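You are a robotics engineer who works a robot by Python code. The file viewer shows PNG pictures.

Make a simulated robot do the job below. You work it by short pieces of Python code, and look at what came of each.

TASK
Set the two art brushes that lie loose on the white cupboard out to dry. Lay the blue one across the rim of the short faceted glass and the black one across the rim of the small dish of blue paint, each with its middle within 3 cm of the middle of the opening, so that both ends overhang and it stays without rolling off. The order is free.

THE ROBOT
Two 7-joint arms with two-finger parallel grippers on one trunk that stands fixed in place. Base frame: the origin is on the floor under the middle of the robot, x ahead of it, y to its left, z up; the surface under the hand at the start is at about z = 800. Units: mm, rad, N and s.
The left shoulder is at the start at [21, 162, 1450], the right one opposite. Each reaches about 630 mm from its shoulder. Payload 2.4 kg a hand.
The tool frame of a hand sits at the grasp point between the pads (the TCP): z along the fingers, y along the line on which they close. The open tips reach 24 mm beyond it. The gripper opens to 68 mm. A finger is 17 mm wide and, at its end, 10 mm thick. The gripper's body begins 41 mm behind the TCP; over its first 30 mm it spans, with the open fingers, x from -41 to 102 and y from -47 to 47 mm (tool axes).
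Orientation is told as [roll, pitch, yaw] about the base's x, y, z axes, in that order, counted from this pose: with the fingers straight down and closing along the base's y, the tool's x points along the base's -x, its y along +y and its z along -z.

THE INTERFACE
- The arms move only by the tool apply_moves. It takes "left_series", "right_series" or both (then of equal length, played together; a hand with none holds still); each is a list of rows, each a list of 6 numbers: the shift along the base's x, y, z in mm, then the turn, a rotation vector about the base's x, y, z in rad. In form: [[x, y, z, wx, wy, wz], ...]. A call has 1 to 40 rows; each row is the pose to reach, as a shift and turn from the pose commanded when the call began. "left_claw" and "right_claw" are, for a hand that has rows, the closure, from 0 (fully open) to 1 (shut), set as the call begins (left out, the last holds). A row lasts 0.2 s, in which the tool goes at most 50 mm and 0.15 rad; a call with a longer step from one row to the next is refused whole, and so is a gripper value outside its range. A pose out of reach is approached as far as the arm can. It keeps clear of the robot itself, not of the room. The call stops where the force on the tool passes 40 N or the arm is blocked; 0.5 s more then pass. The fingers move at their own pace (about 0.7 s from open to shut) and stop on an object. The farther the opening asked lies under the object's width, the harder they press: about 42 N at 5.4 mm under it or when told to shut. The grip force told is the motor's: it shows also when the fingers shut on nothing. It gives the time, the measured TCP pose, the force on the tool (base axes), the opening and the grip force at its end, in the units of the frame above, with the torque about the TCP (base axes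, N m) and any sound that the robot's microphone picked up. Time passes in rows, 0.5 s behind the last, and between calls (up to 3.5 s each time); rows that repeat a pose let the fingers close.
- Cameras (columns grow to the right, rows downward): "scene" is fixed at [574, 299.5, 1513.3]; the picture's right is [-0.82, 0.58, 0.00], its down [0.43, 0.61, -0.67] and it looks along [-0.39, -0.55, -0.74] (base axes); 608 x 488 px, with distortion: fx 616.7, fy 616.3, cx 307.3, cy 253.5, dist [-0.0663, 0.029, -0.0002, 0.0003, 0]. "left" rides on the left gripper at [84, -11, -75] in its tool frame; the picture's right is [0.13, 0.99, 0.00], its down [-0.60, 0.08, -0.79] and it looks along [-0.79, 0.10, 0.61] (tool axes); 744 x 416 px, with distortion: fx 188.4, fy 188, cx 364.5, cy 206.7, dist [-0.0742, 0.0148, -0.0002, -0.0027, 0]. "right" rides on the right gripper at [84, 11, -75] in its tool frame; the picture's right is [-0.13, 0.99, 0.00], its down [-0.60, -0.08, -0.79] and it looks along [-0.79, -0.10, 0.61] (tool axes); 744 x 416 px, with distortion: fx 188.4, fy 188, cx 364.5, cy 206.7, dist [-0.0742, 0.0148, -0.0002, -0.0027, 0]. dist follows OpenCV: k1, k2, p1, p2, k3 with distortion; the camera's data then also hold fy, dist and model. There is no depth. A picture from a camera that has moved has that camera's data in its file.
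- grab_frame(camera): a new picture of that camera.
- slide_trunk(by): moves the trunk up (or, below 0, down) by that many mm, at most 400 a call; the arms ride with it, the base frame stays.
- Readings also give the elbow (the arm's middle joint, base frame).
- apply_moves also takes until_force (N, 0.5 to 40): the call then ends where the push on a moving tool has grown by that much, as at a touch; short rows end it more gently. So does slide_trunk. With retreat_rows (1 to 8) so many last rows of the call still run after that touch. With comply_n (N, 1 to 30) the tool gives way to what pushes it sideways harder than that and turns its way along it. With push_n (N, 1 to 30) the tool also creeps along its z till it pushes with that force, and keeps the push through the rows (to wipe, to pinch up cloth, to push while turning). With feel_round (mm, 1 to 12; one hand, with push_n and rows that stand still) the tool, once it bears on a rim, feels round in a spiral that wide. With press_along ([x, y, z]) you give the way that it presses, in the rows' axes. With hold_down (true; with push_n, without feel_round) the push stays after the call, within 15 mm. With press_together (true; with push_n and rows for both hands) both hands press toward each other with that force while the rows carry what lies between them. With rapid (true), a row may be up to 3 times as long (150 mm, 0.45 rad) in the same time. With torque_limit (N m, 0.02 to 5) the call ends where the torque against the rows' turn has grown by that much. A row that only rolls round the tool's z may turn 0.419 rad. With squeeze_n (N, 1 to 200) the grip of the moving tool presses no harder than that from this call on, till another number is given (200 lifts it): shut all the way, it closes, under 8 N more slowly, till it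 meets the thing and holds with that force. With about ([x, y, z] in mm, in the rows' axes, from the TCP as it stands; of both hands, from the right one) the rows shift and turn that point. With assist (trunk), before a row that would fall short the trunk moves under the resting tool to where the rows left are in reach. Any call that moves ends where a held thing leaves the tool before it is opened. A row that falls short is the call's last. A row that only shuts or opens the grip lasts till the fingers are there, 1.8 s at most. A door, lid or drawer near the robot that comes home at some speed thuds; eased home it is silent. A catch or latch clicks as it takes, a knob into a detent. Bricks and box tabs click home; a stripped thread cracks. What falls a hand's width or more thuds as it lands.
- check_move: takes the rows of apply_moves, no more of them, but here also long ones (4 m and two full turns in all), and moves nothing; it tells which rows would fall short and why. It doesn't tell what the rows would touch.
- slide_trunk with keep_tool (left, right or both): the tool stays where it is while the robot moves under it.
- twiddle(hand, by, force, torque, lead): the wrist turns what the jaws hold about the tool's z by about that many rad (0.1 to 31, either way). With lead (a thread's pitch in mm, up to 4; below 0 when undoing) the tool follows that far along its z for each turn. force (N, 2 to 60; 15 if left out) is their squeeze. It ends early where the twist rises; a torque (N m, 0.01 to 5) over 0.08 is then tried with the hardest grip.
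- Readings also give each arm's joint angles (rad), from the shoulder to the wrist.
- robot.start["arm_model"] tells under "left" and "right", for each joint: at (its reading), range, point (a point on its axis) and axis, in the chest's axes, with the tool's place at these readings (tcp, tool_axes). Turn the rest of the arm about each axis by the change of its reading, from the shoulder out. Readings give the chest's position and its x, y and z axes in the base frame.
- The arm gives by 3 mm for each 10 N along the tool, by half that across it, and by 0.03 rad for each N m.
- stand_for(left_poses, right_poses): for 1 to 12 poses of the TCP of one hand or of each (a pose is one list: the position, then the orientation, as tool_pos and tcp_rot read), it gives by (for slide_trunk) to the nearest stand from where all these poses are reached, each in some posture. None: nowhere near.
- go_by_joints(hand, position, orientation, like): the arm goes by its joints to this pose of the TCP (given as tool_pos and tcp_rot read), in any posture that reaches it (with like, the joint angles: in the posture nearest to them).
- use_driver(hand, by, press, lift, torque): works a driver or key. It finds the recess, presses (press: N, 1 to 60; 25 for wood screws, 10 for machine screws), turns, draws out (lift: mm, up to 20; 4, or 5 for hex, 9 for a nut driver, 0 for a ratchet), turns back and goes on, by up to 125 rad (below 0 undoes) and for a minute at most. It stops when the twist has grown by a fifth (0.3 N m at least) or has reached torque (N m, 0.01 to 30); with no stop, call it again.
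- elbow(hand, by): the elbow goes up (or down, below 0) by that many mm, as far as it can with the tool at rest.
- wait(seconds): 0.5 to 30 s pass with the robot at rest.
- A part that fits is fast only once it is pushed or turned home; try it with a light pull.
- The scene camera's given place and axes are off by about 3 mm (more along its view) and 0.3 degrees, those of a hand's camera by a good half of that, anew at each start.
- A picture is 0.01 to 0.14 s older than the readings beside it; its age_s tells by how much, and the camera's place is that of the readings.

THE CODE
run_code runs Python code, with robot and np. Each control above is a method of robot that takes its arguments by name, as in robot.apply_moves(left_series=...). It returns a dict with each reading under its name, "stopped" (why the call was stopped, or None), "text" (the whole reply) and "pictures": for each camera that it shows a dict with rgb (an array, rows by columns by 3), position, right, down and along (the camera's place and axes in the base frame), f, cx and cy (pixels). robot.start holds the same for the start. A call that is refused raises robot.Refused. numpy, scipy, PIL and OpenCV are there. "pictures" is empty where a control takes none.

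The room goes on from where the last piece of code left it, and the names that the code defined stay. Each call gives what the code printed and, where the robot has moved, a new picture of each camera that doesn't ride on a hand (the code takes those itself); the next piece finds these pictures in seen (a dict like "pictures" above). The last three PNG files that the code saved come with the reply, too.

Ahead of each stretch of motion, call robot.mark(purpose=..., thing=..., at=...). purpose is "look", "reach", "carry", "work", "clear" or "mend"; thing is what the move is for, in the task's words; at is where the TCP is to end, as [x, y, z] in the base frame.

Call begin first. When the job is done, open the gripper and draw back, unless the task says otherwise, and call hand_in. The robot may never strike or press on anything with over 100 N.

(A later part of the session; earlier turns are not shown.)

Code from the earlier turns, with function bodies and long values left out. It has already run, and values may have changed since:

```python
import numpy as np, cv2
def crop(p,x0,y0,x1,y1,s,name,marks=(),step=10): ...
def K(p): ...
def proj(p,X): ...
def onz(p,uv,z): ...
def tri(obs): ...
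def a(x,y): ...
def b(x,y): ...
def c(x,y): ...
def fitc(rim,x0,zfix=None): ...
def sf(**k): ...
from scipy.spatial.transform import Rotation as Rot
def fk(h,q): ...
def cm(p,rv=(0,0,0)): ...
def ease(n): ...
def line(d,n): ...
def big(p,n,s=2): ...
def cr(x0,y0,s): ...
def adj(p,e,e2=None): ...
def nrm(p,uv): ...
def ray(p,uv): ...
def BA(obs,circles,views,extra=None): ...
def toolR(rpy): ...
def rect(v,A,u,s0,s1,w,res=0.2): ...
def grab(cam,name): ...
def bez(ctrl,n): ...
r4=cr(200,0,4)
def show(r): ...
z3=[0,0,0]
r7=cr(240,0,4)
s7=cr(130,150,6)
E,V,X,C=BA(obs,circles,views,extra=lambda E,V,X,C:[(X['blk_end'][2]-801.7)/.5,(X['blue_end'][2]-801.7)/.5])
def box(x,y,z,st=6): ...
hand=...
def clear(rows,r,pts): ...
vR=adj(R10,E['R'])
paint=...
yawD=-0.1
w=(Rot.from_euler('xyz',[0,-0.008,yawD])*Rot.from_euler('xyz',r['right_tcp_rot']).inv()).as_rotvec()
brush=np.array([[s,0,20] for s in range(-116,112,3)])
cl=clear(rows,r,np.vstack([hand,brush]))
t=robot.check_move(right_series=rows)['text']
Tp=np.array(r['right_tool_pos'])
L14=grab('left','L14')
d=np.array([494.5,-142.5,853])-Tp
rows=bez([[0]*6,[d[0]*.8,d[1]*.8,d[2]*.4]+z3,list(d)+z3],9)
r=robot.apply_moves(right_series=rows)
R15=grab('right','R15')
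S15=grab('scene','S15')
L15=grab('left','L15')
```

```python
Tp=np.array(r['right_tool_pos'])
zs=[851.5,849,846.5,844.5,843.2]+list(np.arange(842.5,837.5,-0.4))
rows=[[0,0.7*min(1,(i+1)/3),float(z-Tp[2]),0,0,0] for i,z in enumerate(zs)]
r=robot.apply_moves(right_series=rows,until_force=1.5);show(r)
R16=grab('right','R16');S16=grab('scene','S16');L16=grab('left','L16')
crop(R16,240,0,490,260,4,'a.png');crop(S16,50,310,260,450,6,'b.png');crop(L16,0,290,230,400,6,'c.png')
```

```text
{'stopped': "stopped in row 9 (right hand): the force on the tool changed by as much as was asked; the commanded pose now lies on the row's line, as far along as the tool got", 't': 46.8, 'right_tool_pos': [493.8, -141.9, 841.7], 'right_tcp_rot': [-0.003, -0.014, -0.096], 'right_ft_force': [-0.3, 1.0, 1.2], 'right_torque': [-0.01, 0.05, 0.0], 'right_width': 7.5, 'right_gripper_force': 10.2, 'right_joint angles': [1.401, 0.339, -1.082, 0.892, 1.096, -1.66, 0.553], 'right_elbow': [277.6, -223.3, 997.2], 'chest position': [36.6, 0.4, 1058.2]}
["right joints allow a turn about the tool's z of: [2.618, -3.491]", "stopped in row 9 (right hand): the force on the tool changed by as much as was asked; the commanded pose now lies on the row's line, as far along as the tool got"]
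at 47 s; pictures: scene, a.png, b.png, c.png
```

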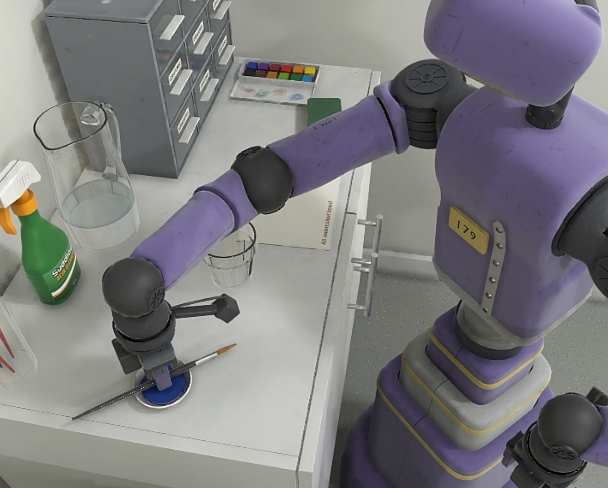

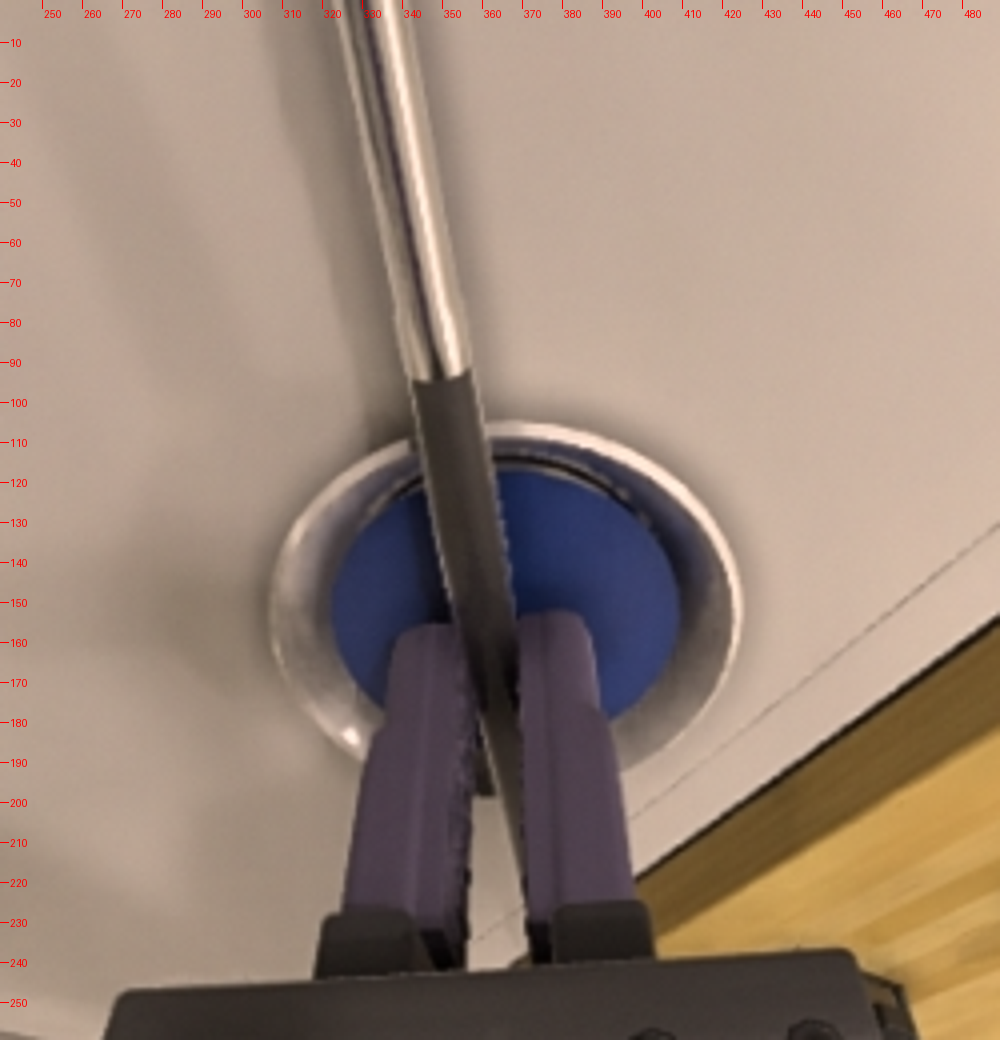

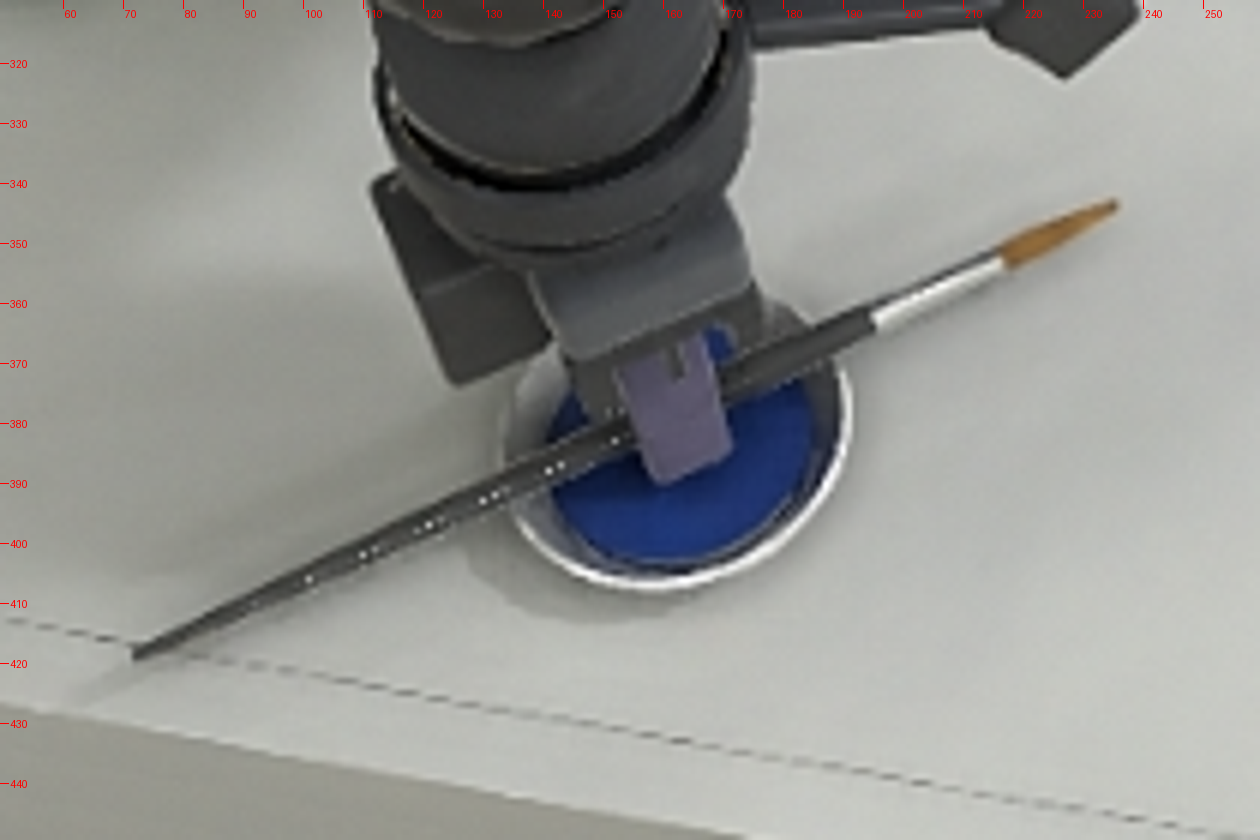

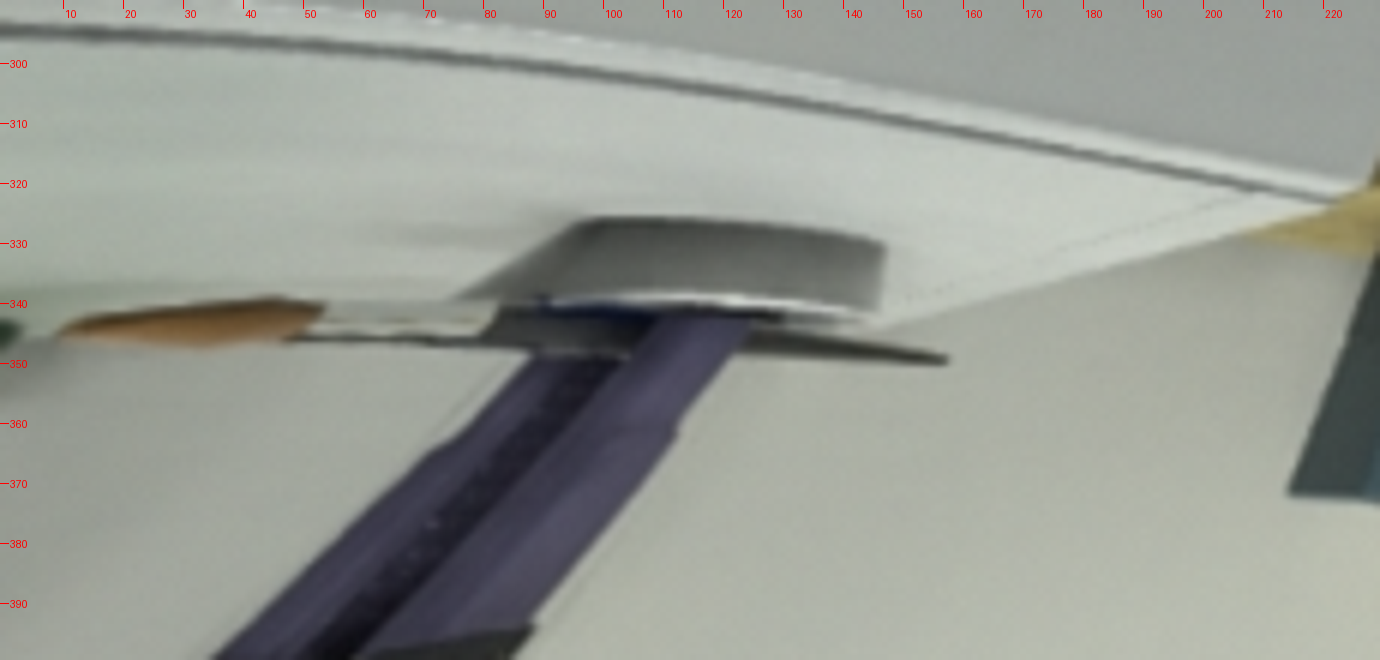

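```python
robot.mark(purpose='clear',thing='black brush',at=[494,-142,842])
r=robot.apply_moves(right_series=[[0]*6],right_claw=0.55);show(r)
R17=grab('right','R17');S17=grab('scene','S17');L17=grab('left','L17')
crop(R17,240,0,490,260,4,'a.png');crop(S17,50,310,260,450,6,'b.png');crop(L17,0,290,230,400,6,'c.png')
```

```text
{'stopped': None, 't': 47.6, 'right_tool_pos': [496.0, -142.9, 841.7], 'right_tcp_rot': [-0.004, -0.012, -0.095], 'right_ft_force': [-0.2, 0.8, 0.7], 'right_mean force': [-0.22, 0.19, 0.24], 'right_torque': [-0.03, 0.02, -0.01], 'right_width': 30.8, 'right_gripper_force': 0.1, 'right_joint angles': [1.405, 0.332, -1.082, 0.881, 1.096, -1.66, 0.55], 'right_elbow': [281.4, -214.8, 998.3], 'chest position': [36.8, 0.3, 1058.2]}
["right joints allow a turn about the tool's z of: [2.618, -3.491]"]
at 48 s; pictures: scene, a.png, b.png, c.png
```

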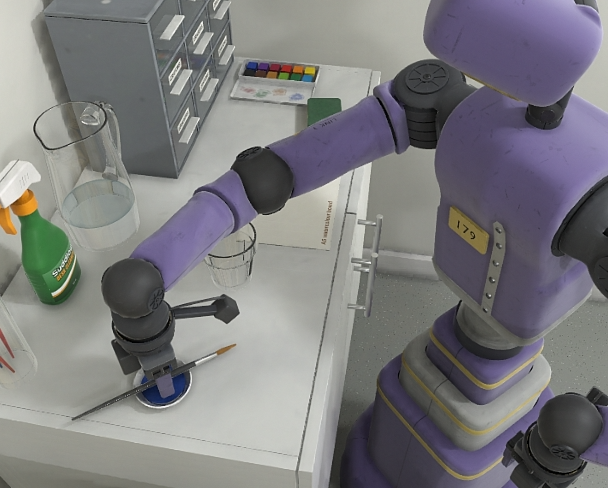

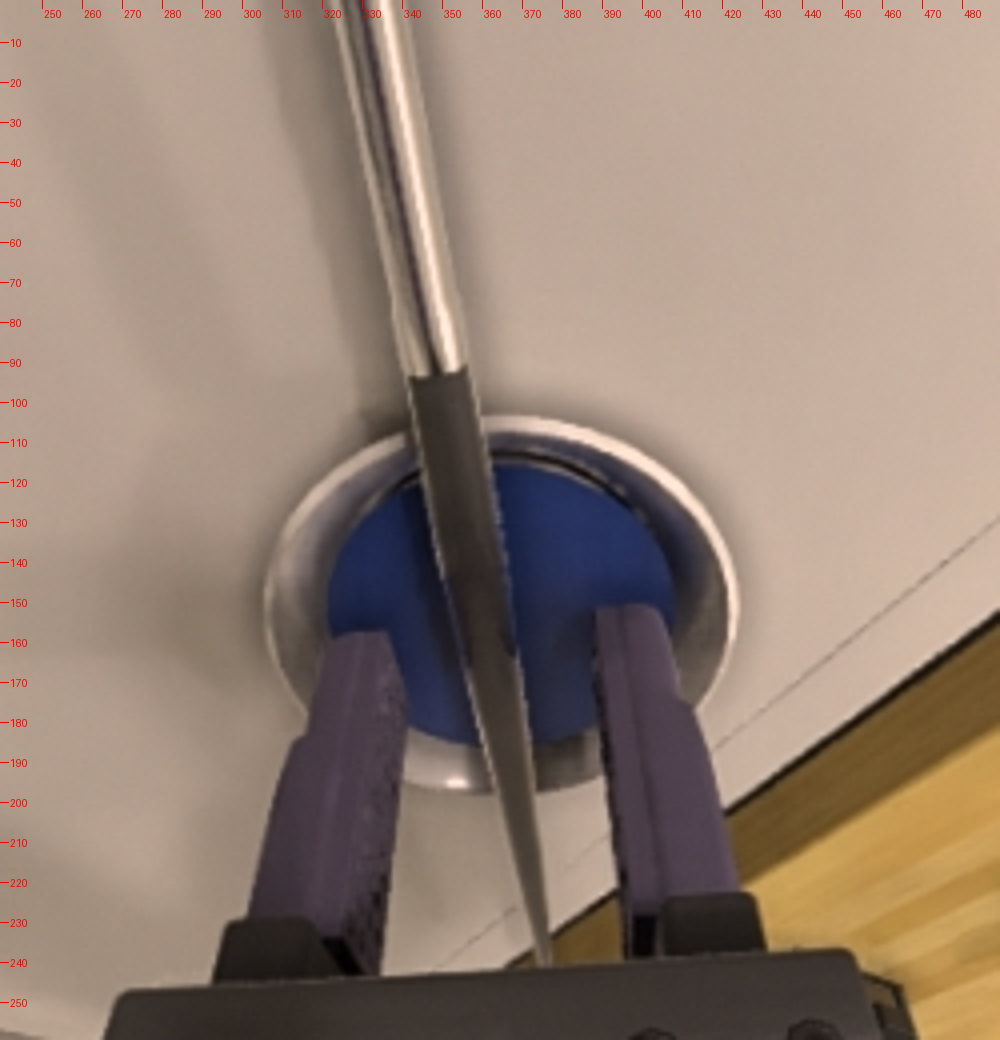

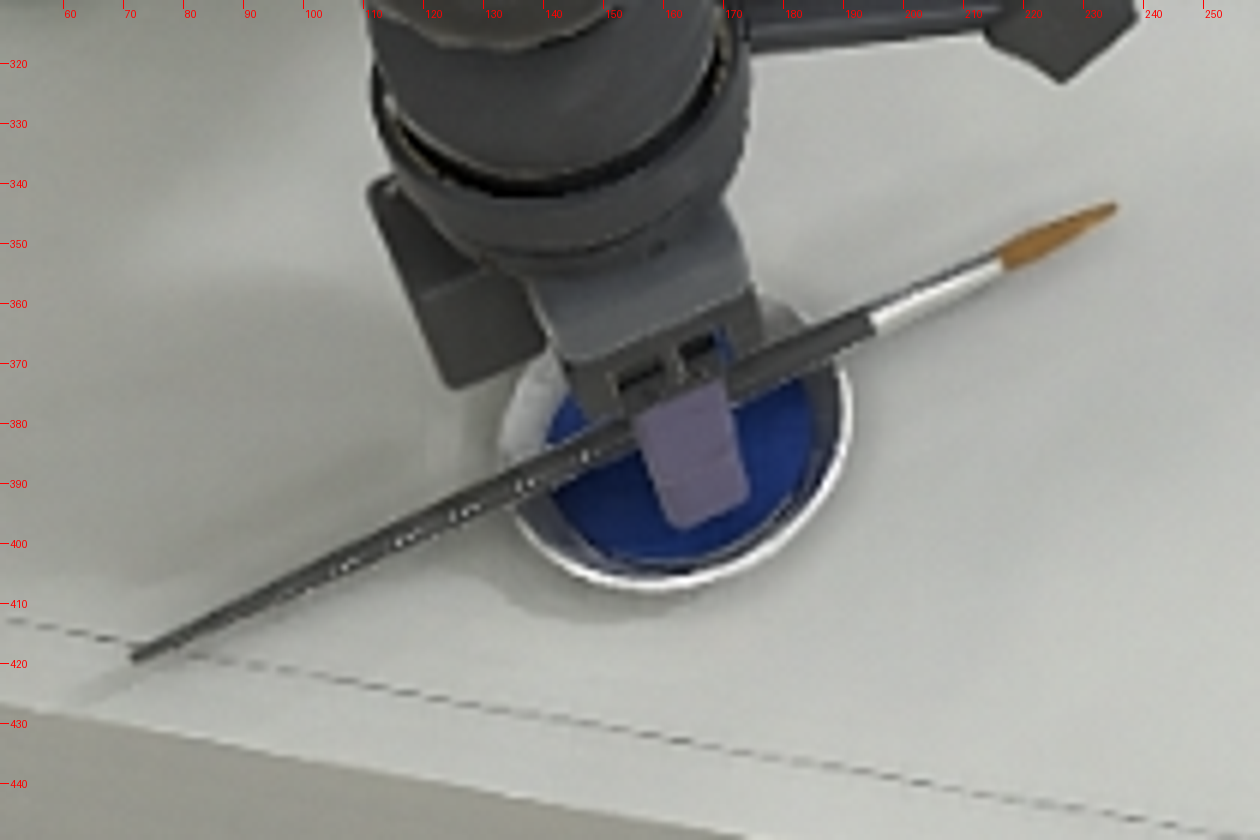

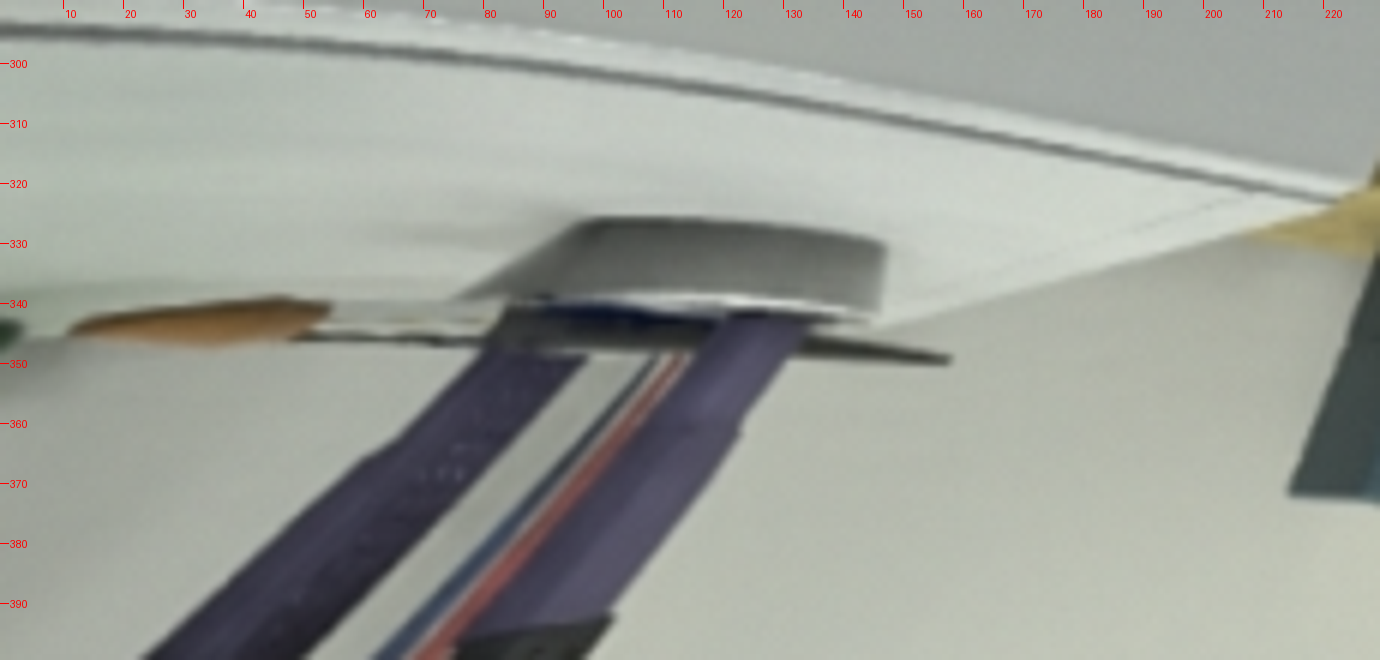

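```python
robot.mark(purpose='clear',thing='black brush',at=[460,-143,1110])
print(robot.check_move(right_series=[[-4,0,35,0,0,0],[-25,0,75,0,0,0]])['text'])
r=robot.apply_moves(right_series=line([-4,0,35,0,0,0],5))
if not r['stopped']:
    r=robot.apply_moves(right_series=line([-21,0,40,0,0,0],4),right_claw=0.0);show(r)
if not r['stopped']:
    r=robot.slide_trunk(by=190)
show(r)
R18=grab('right','R18');S18=grab('scene','S18');L18=grab('left','L18')
crop(S18,50,170,310,450,4,'a.png');big(R18,'b.png');big(L18,'c.png')
```

```text
every row is in reach
{'stopped': None, 't': 50.2, 'right_tool_pos': [468.7, -143.9, 917.5], 'right_tcp_rot': [-0.004, -0.012, -0.095], 'right_ft_force': [0.3, 0.5, -0.2], 'right_torque': [0.01, 0.0, 0.0], 'right_width': 67.8, 'right_gripper_force': 0.0, 'right_joint angles': [1.524, 0.464, -1.086, 1.18, 1.243, -1.862, 0.721], 'right_elbow': [276.8, -250.5, 1027.8], 'chest position': [38.4, 1.7, 1056.9]}
["right joints allow a turn about the tool's z of: [2.269, -3.665]"]
{'stopped': None, 't': 53.1, 'right_tool_pos': [469.6, -141.9, 1105.4], 'right_tcp_rot': [-0.004, -0.01, -0.095], 'right_ft_force': [-0.1, -0.1, -0.6], 'right_torque': [0.02, 0.0, -0.04], 'right_width': 67.8, 'right_gripper_force': 0.1, 'right_joint angles': [1.34, 0.264, -0.724, 0.939, 0.84, -1.962, 0.497], 'right_elbow': [260.8, -208.8, 1202.1], 'chest position': [16.4, 0.3, 1248.0]}
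[]
at 53 s; pictures: scene, a.png, b.png, c.png
```

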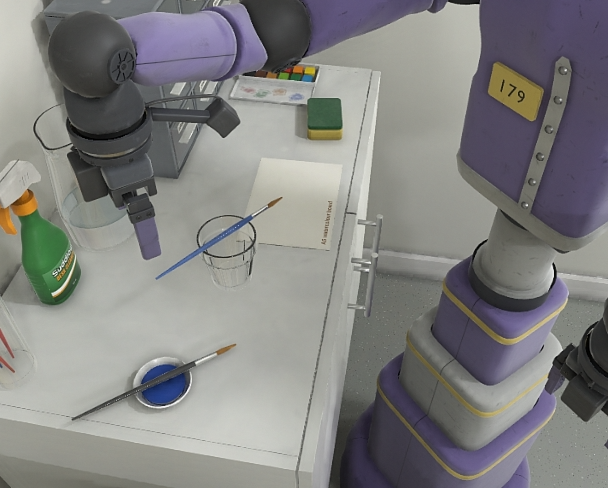

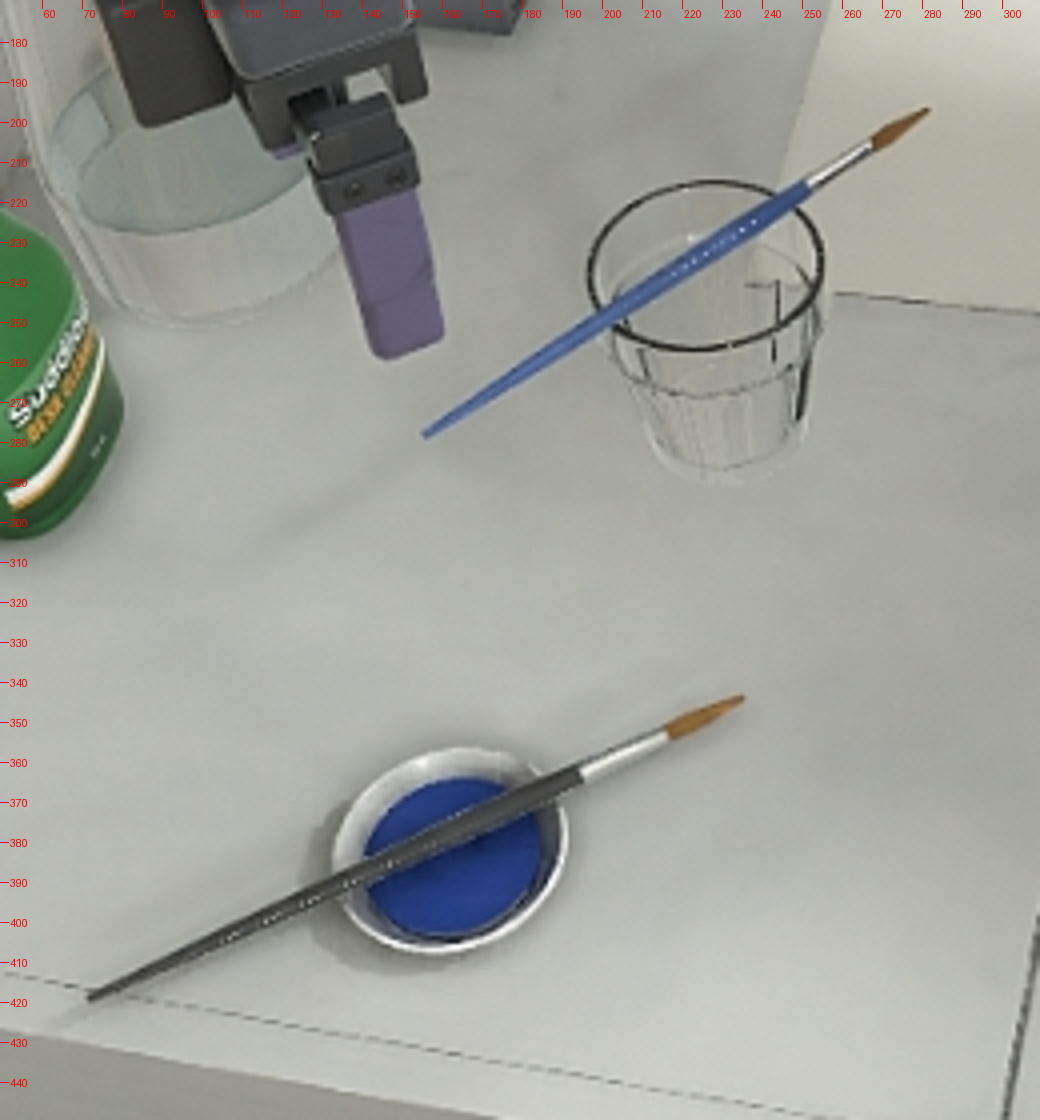

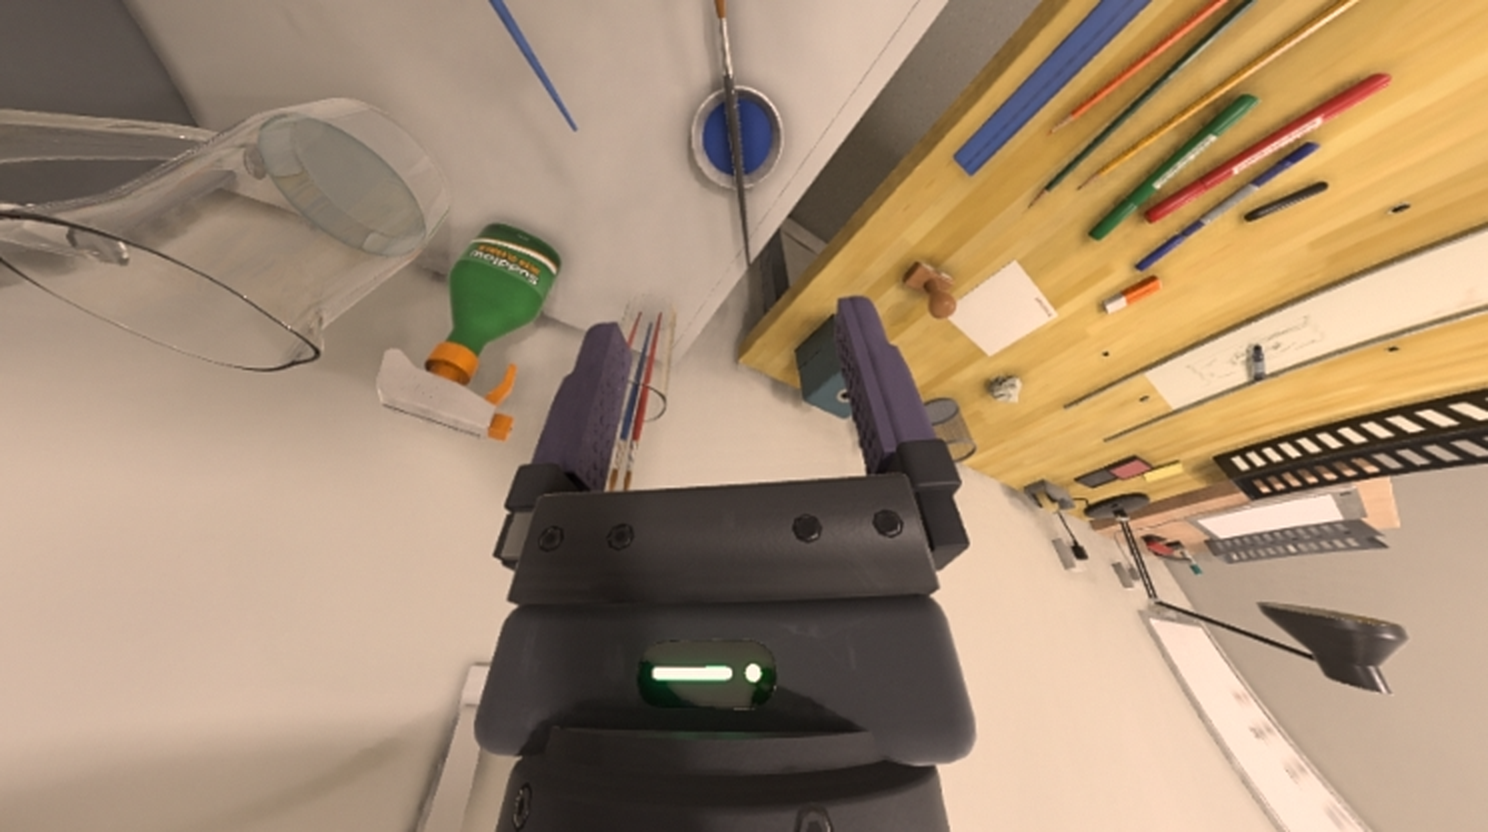

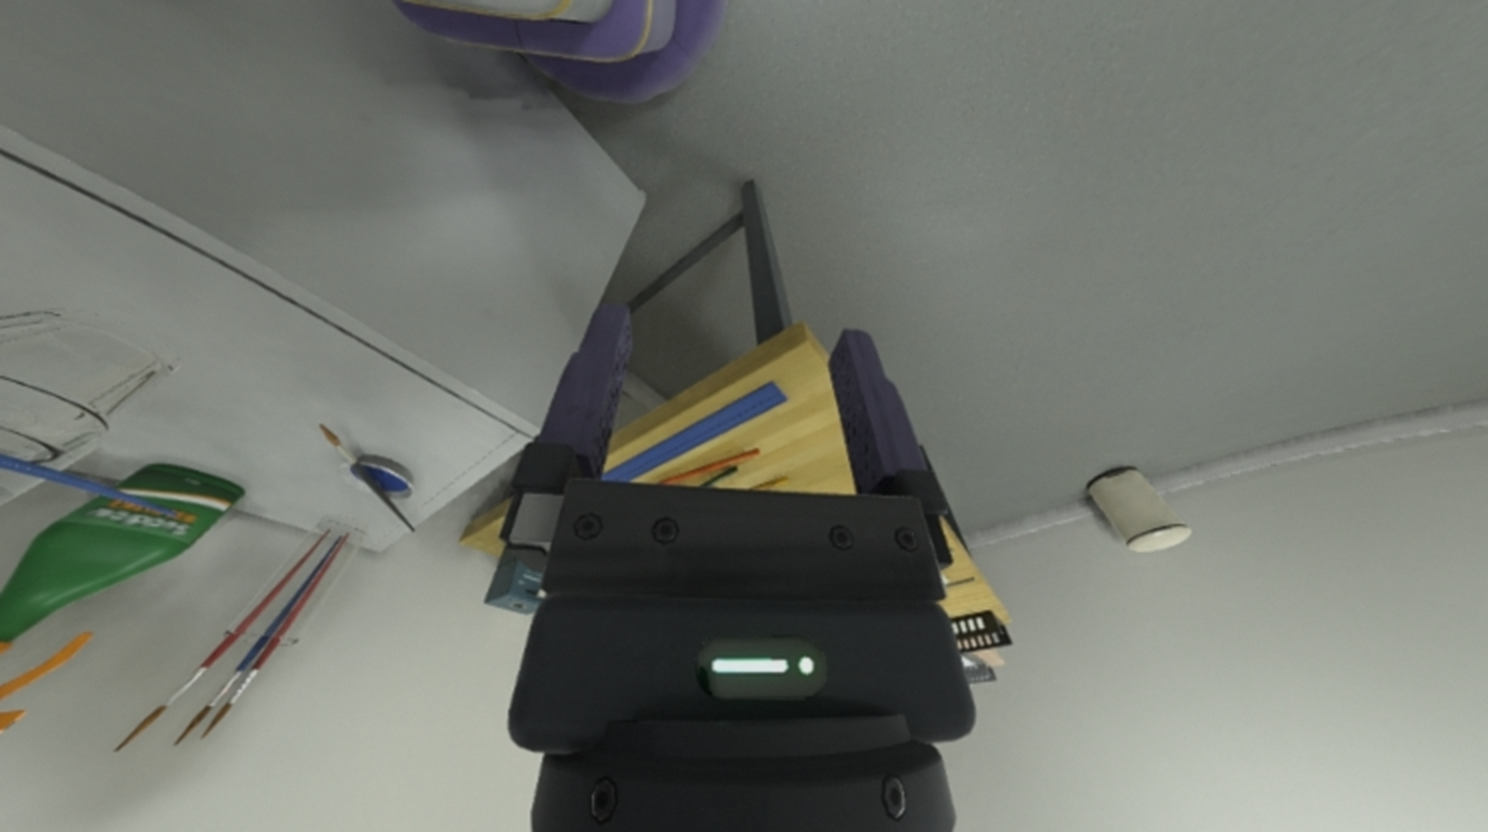

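```python
s18=cr(50,170,4);s17=cr(50,310,6);vS=V['S']
for nm,t_,e_,z,c_,t0_,e0_ in [('blue',s18(930,109),s18(423,436),894,C['glass'],s7(914,283),s7(153,774)),('black',s18(745,698),s18(88,999),821.5,C['dish'],s17(1116,207),s17(131,658))]:
    T_=onz(vS,t_,z);E_=onz(vS,e_,z);M=(T_+E_)/2
    print(nm,'len',np.linalg.norm(T_-E_).round(1),'mid off',np.linalg.norm(M[:2]-c_[:2]).round(1),'overhang',[(np.linalg.norm(Q[:2]-c_[:2])-c_[3]).round() for Q in (T_,E_)],'px drift',(t_-t0_).round(1),(e_-e0_).round(1))
```

```text
blue len 225.9 mid off 5.5 overhang [np.float64(67.0), np.float64(78.0)] px drift [0.2 0.1] [0.2 0. ]
black len 224.3 mid off 6.2 overhang [np.float64(68.0), np.float64(80.0)] px drift [0.2 0. ] [0.2 0.1]
at 53 s; pictures: none, as the robot has not moved
```

Request:
hand_in()

```text
Handed in.
```

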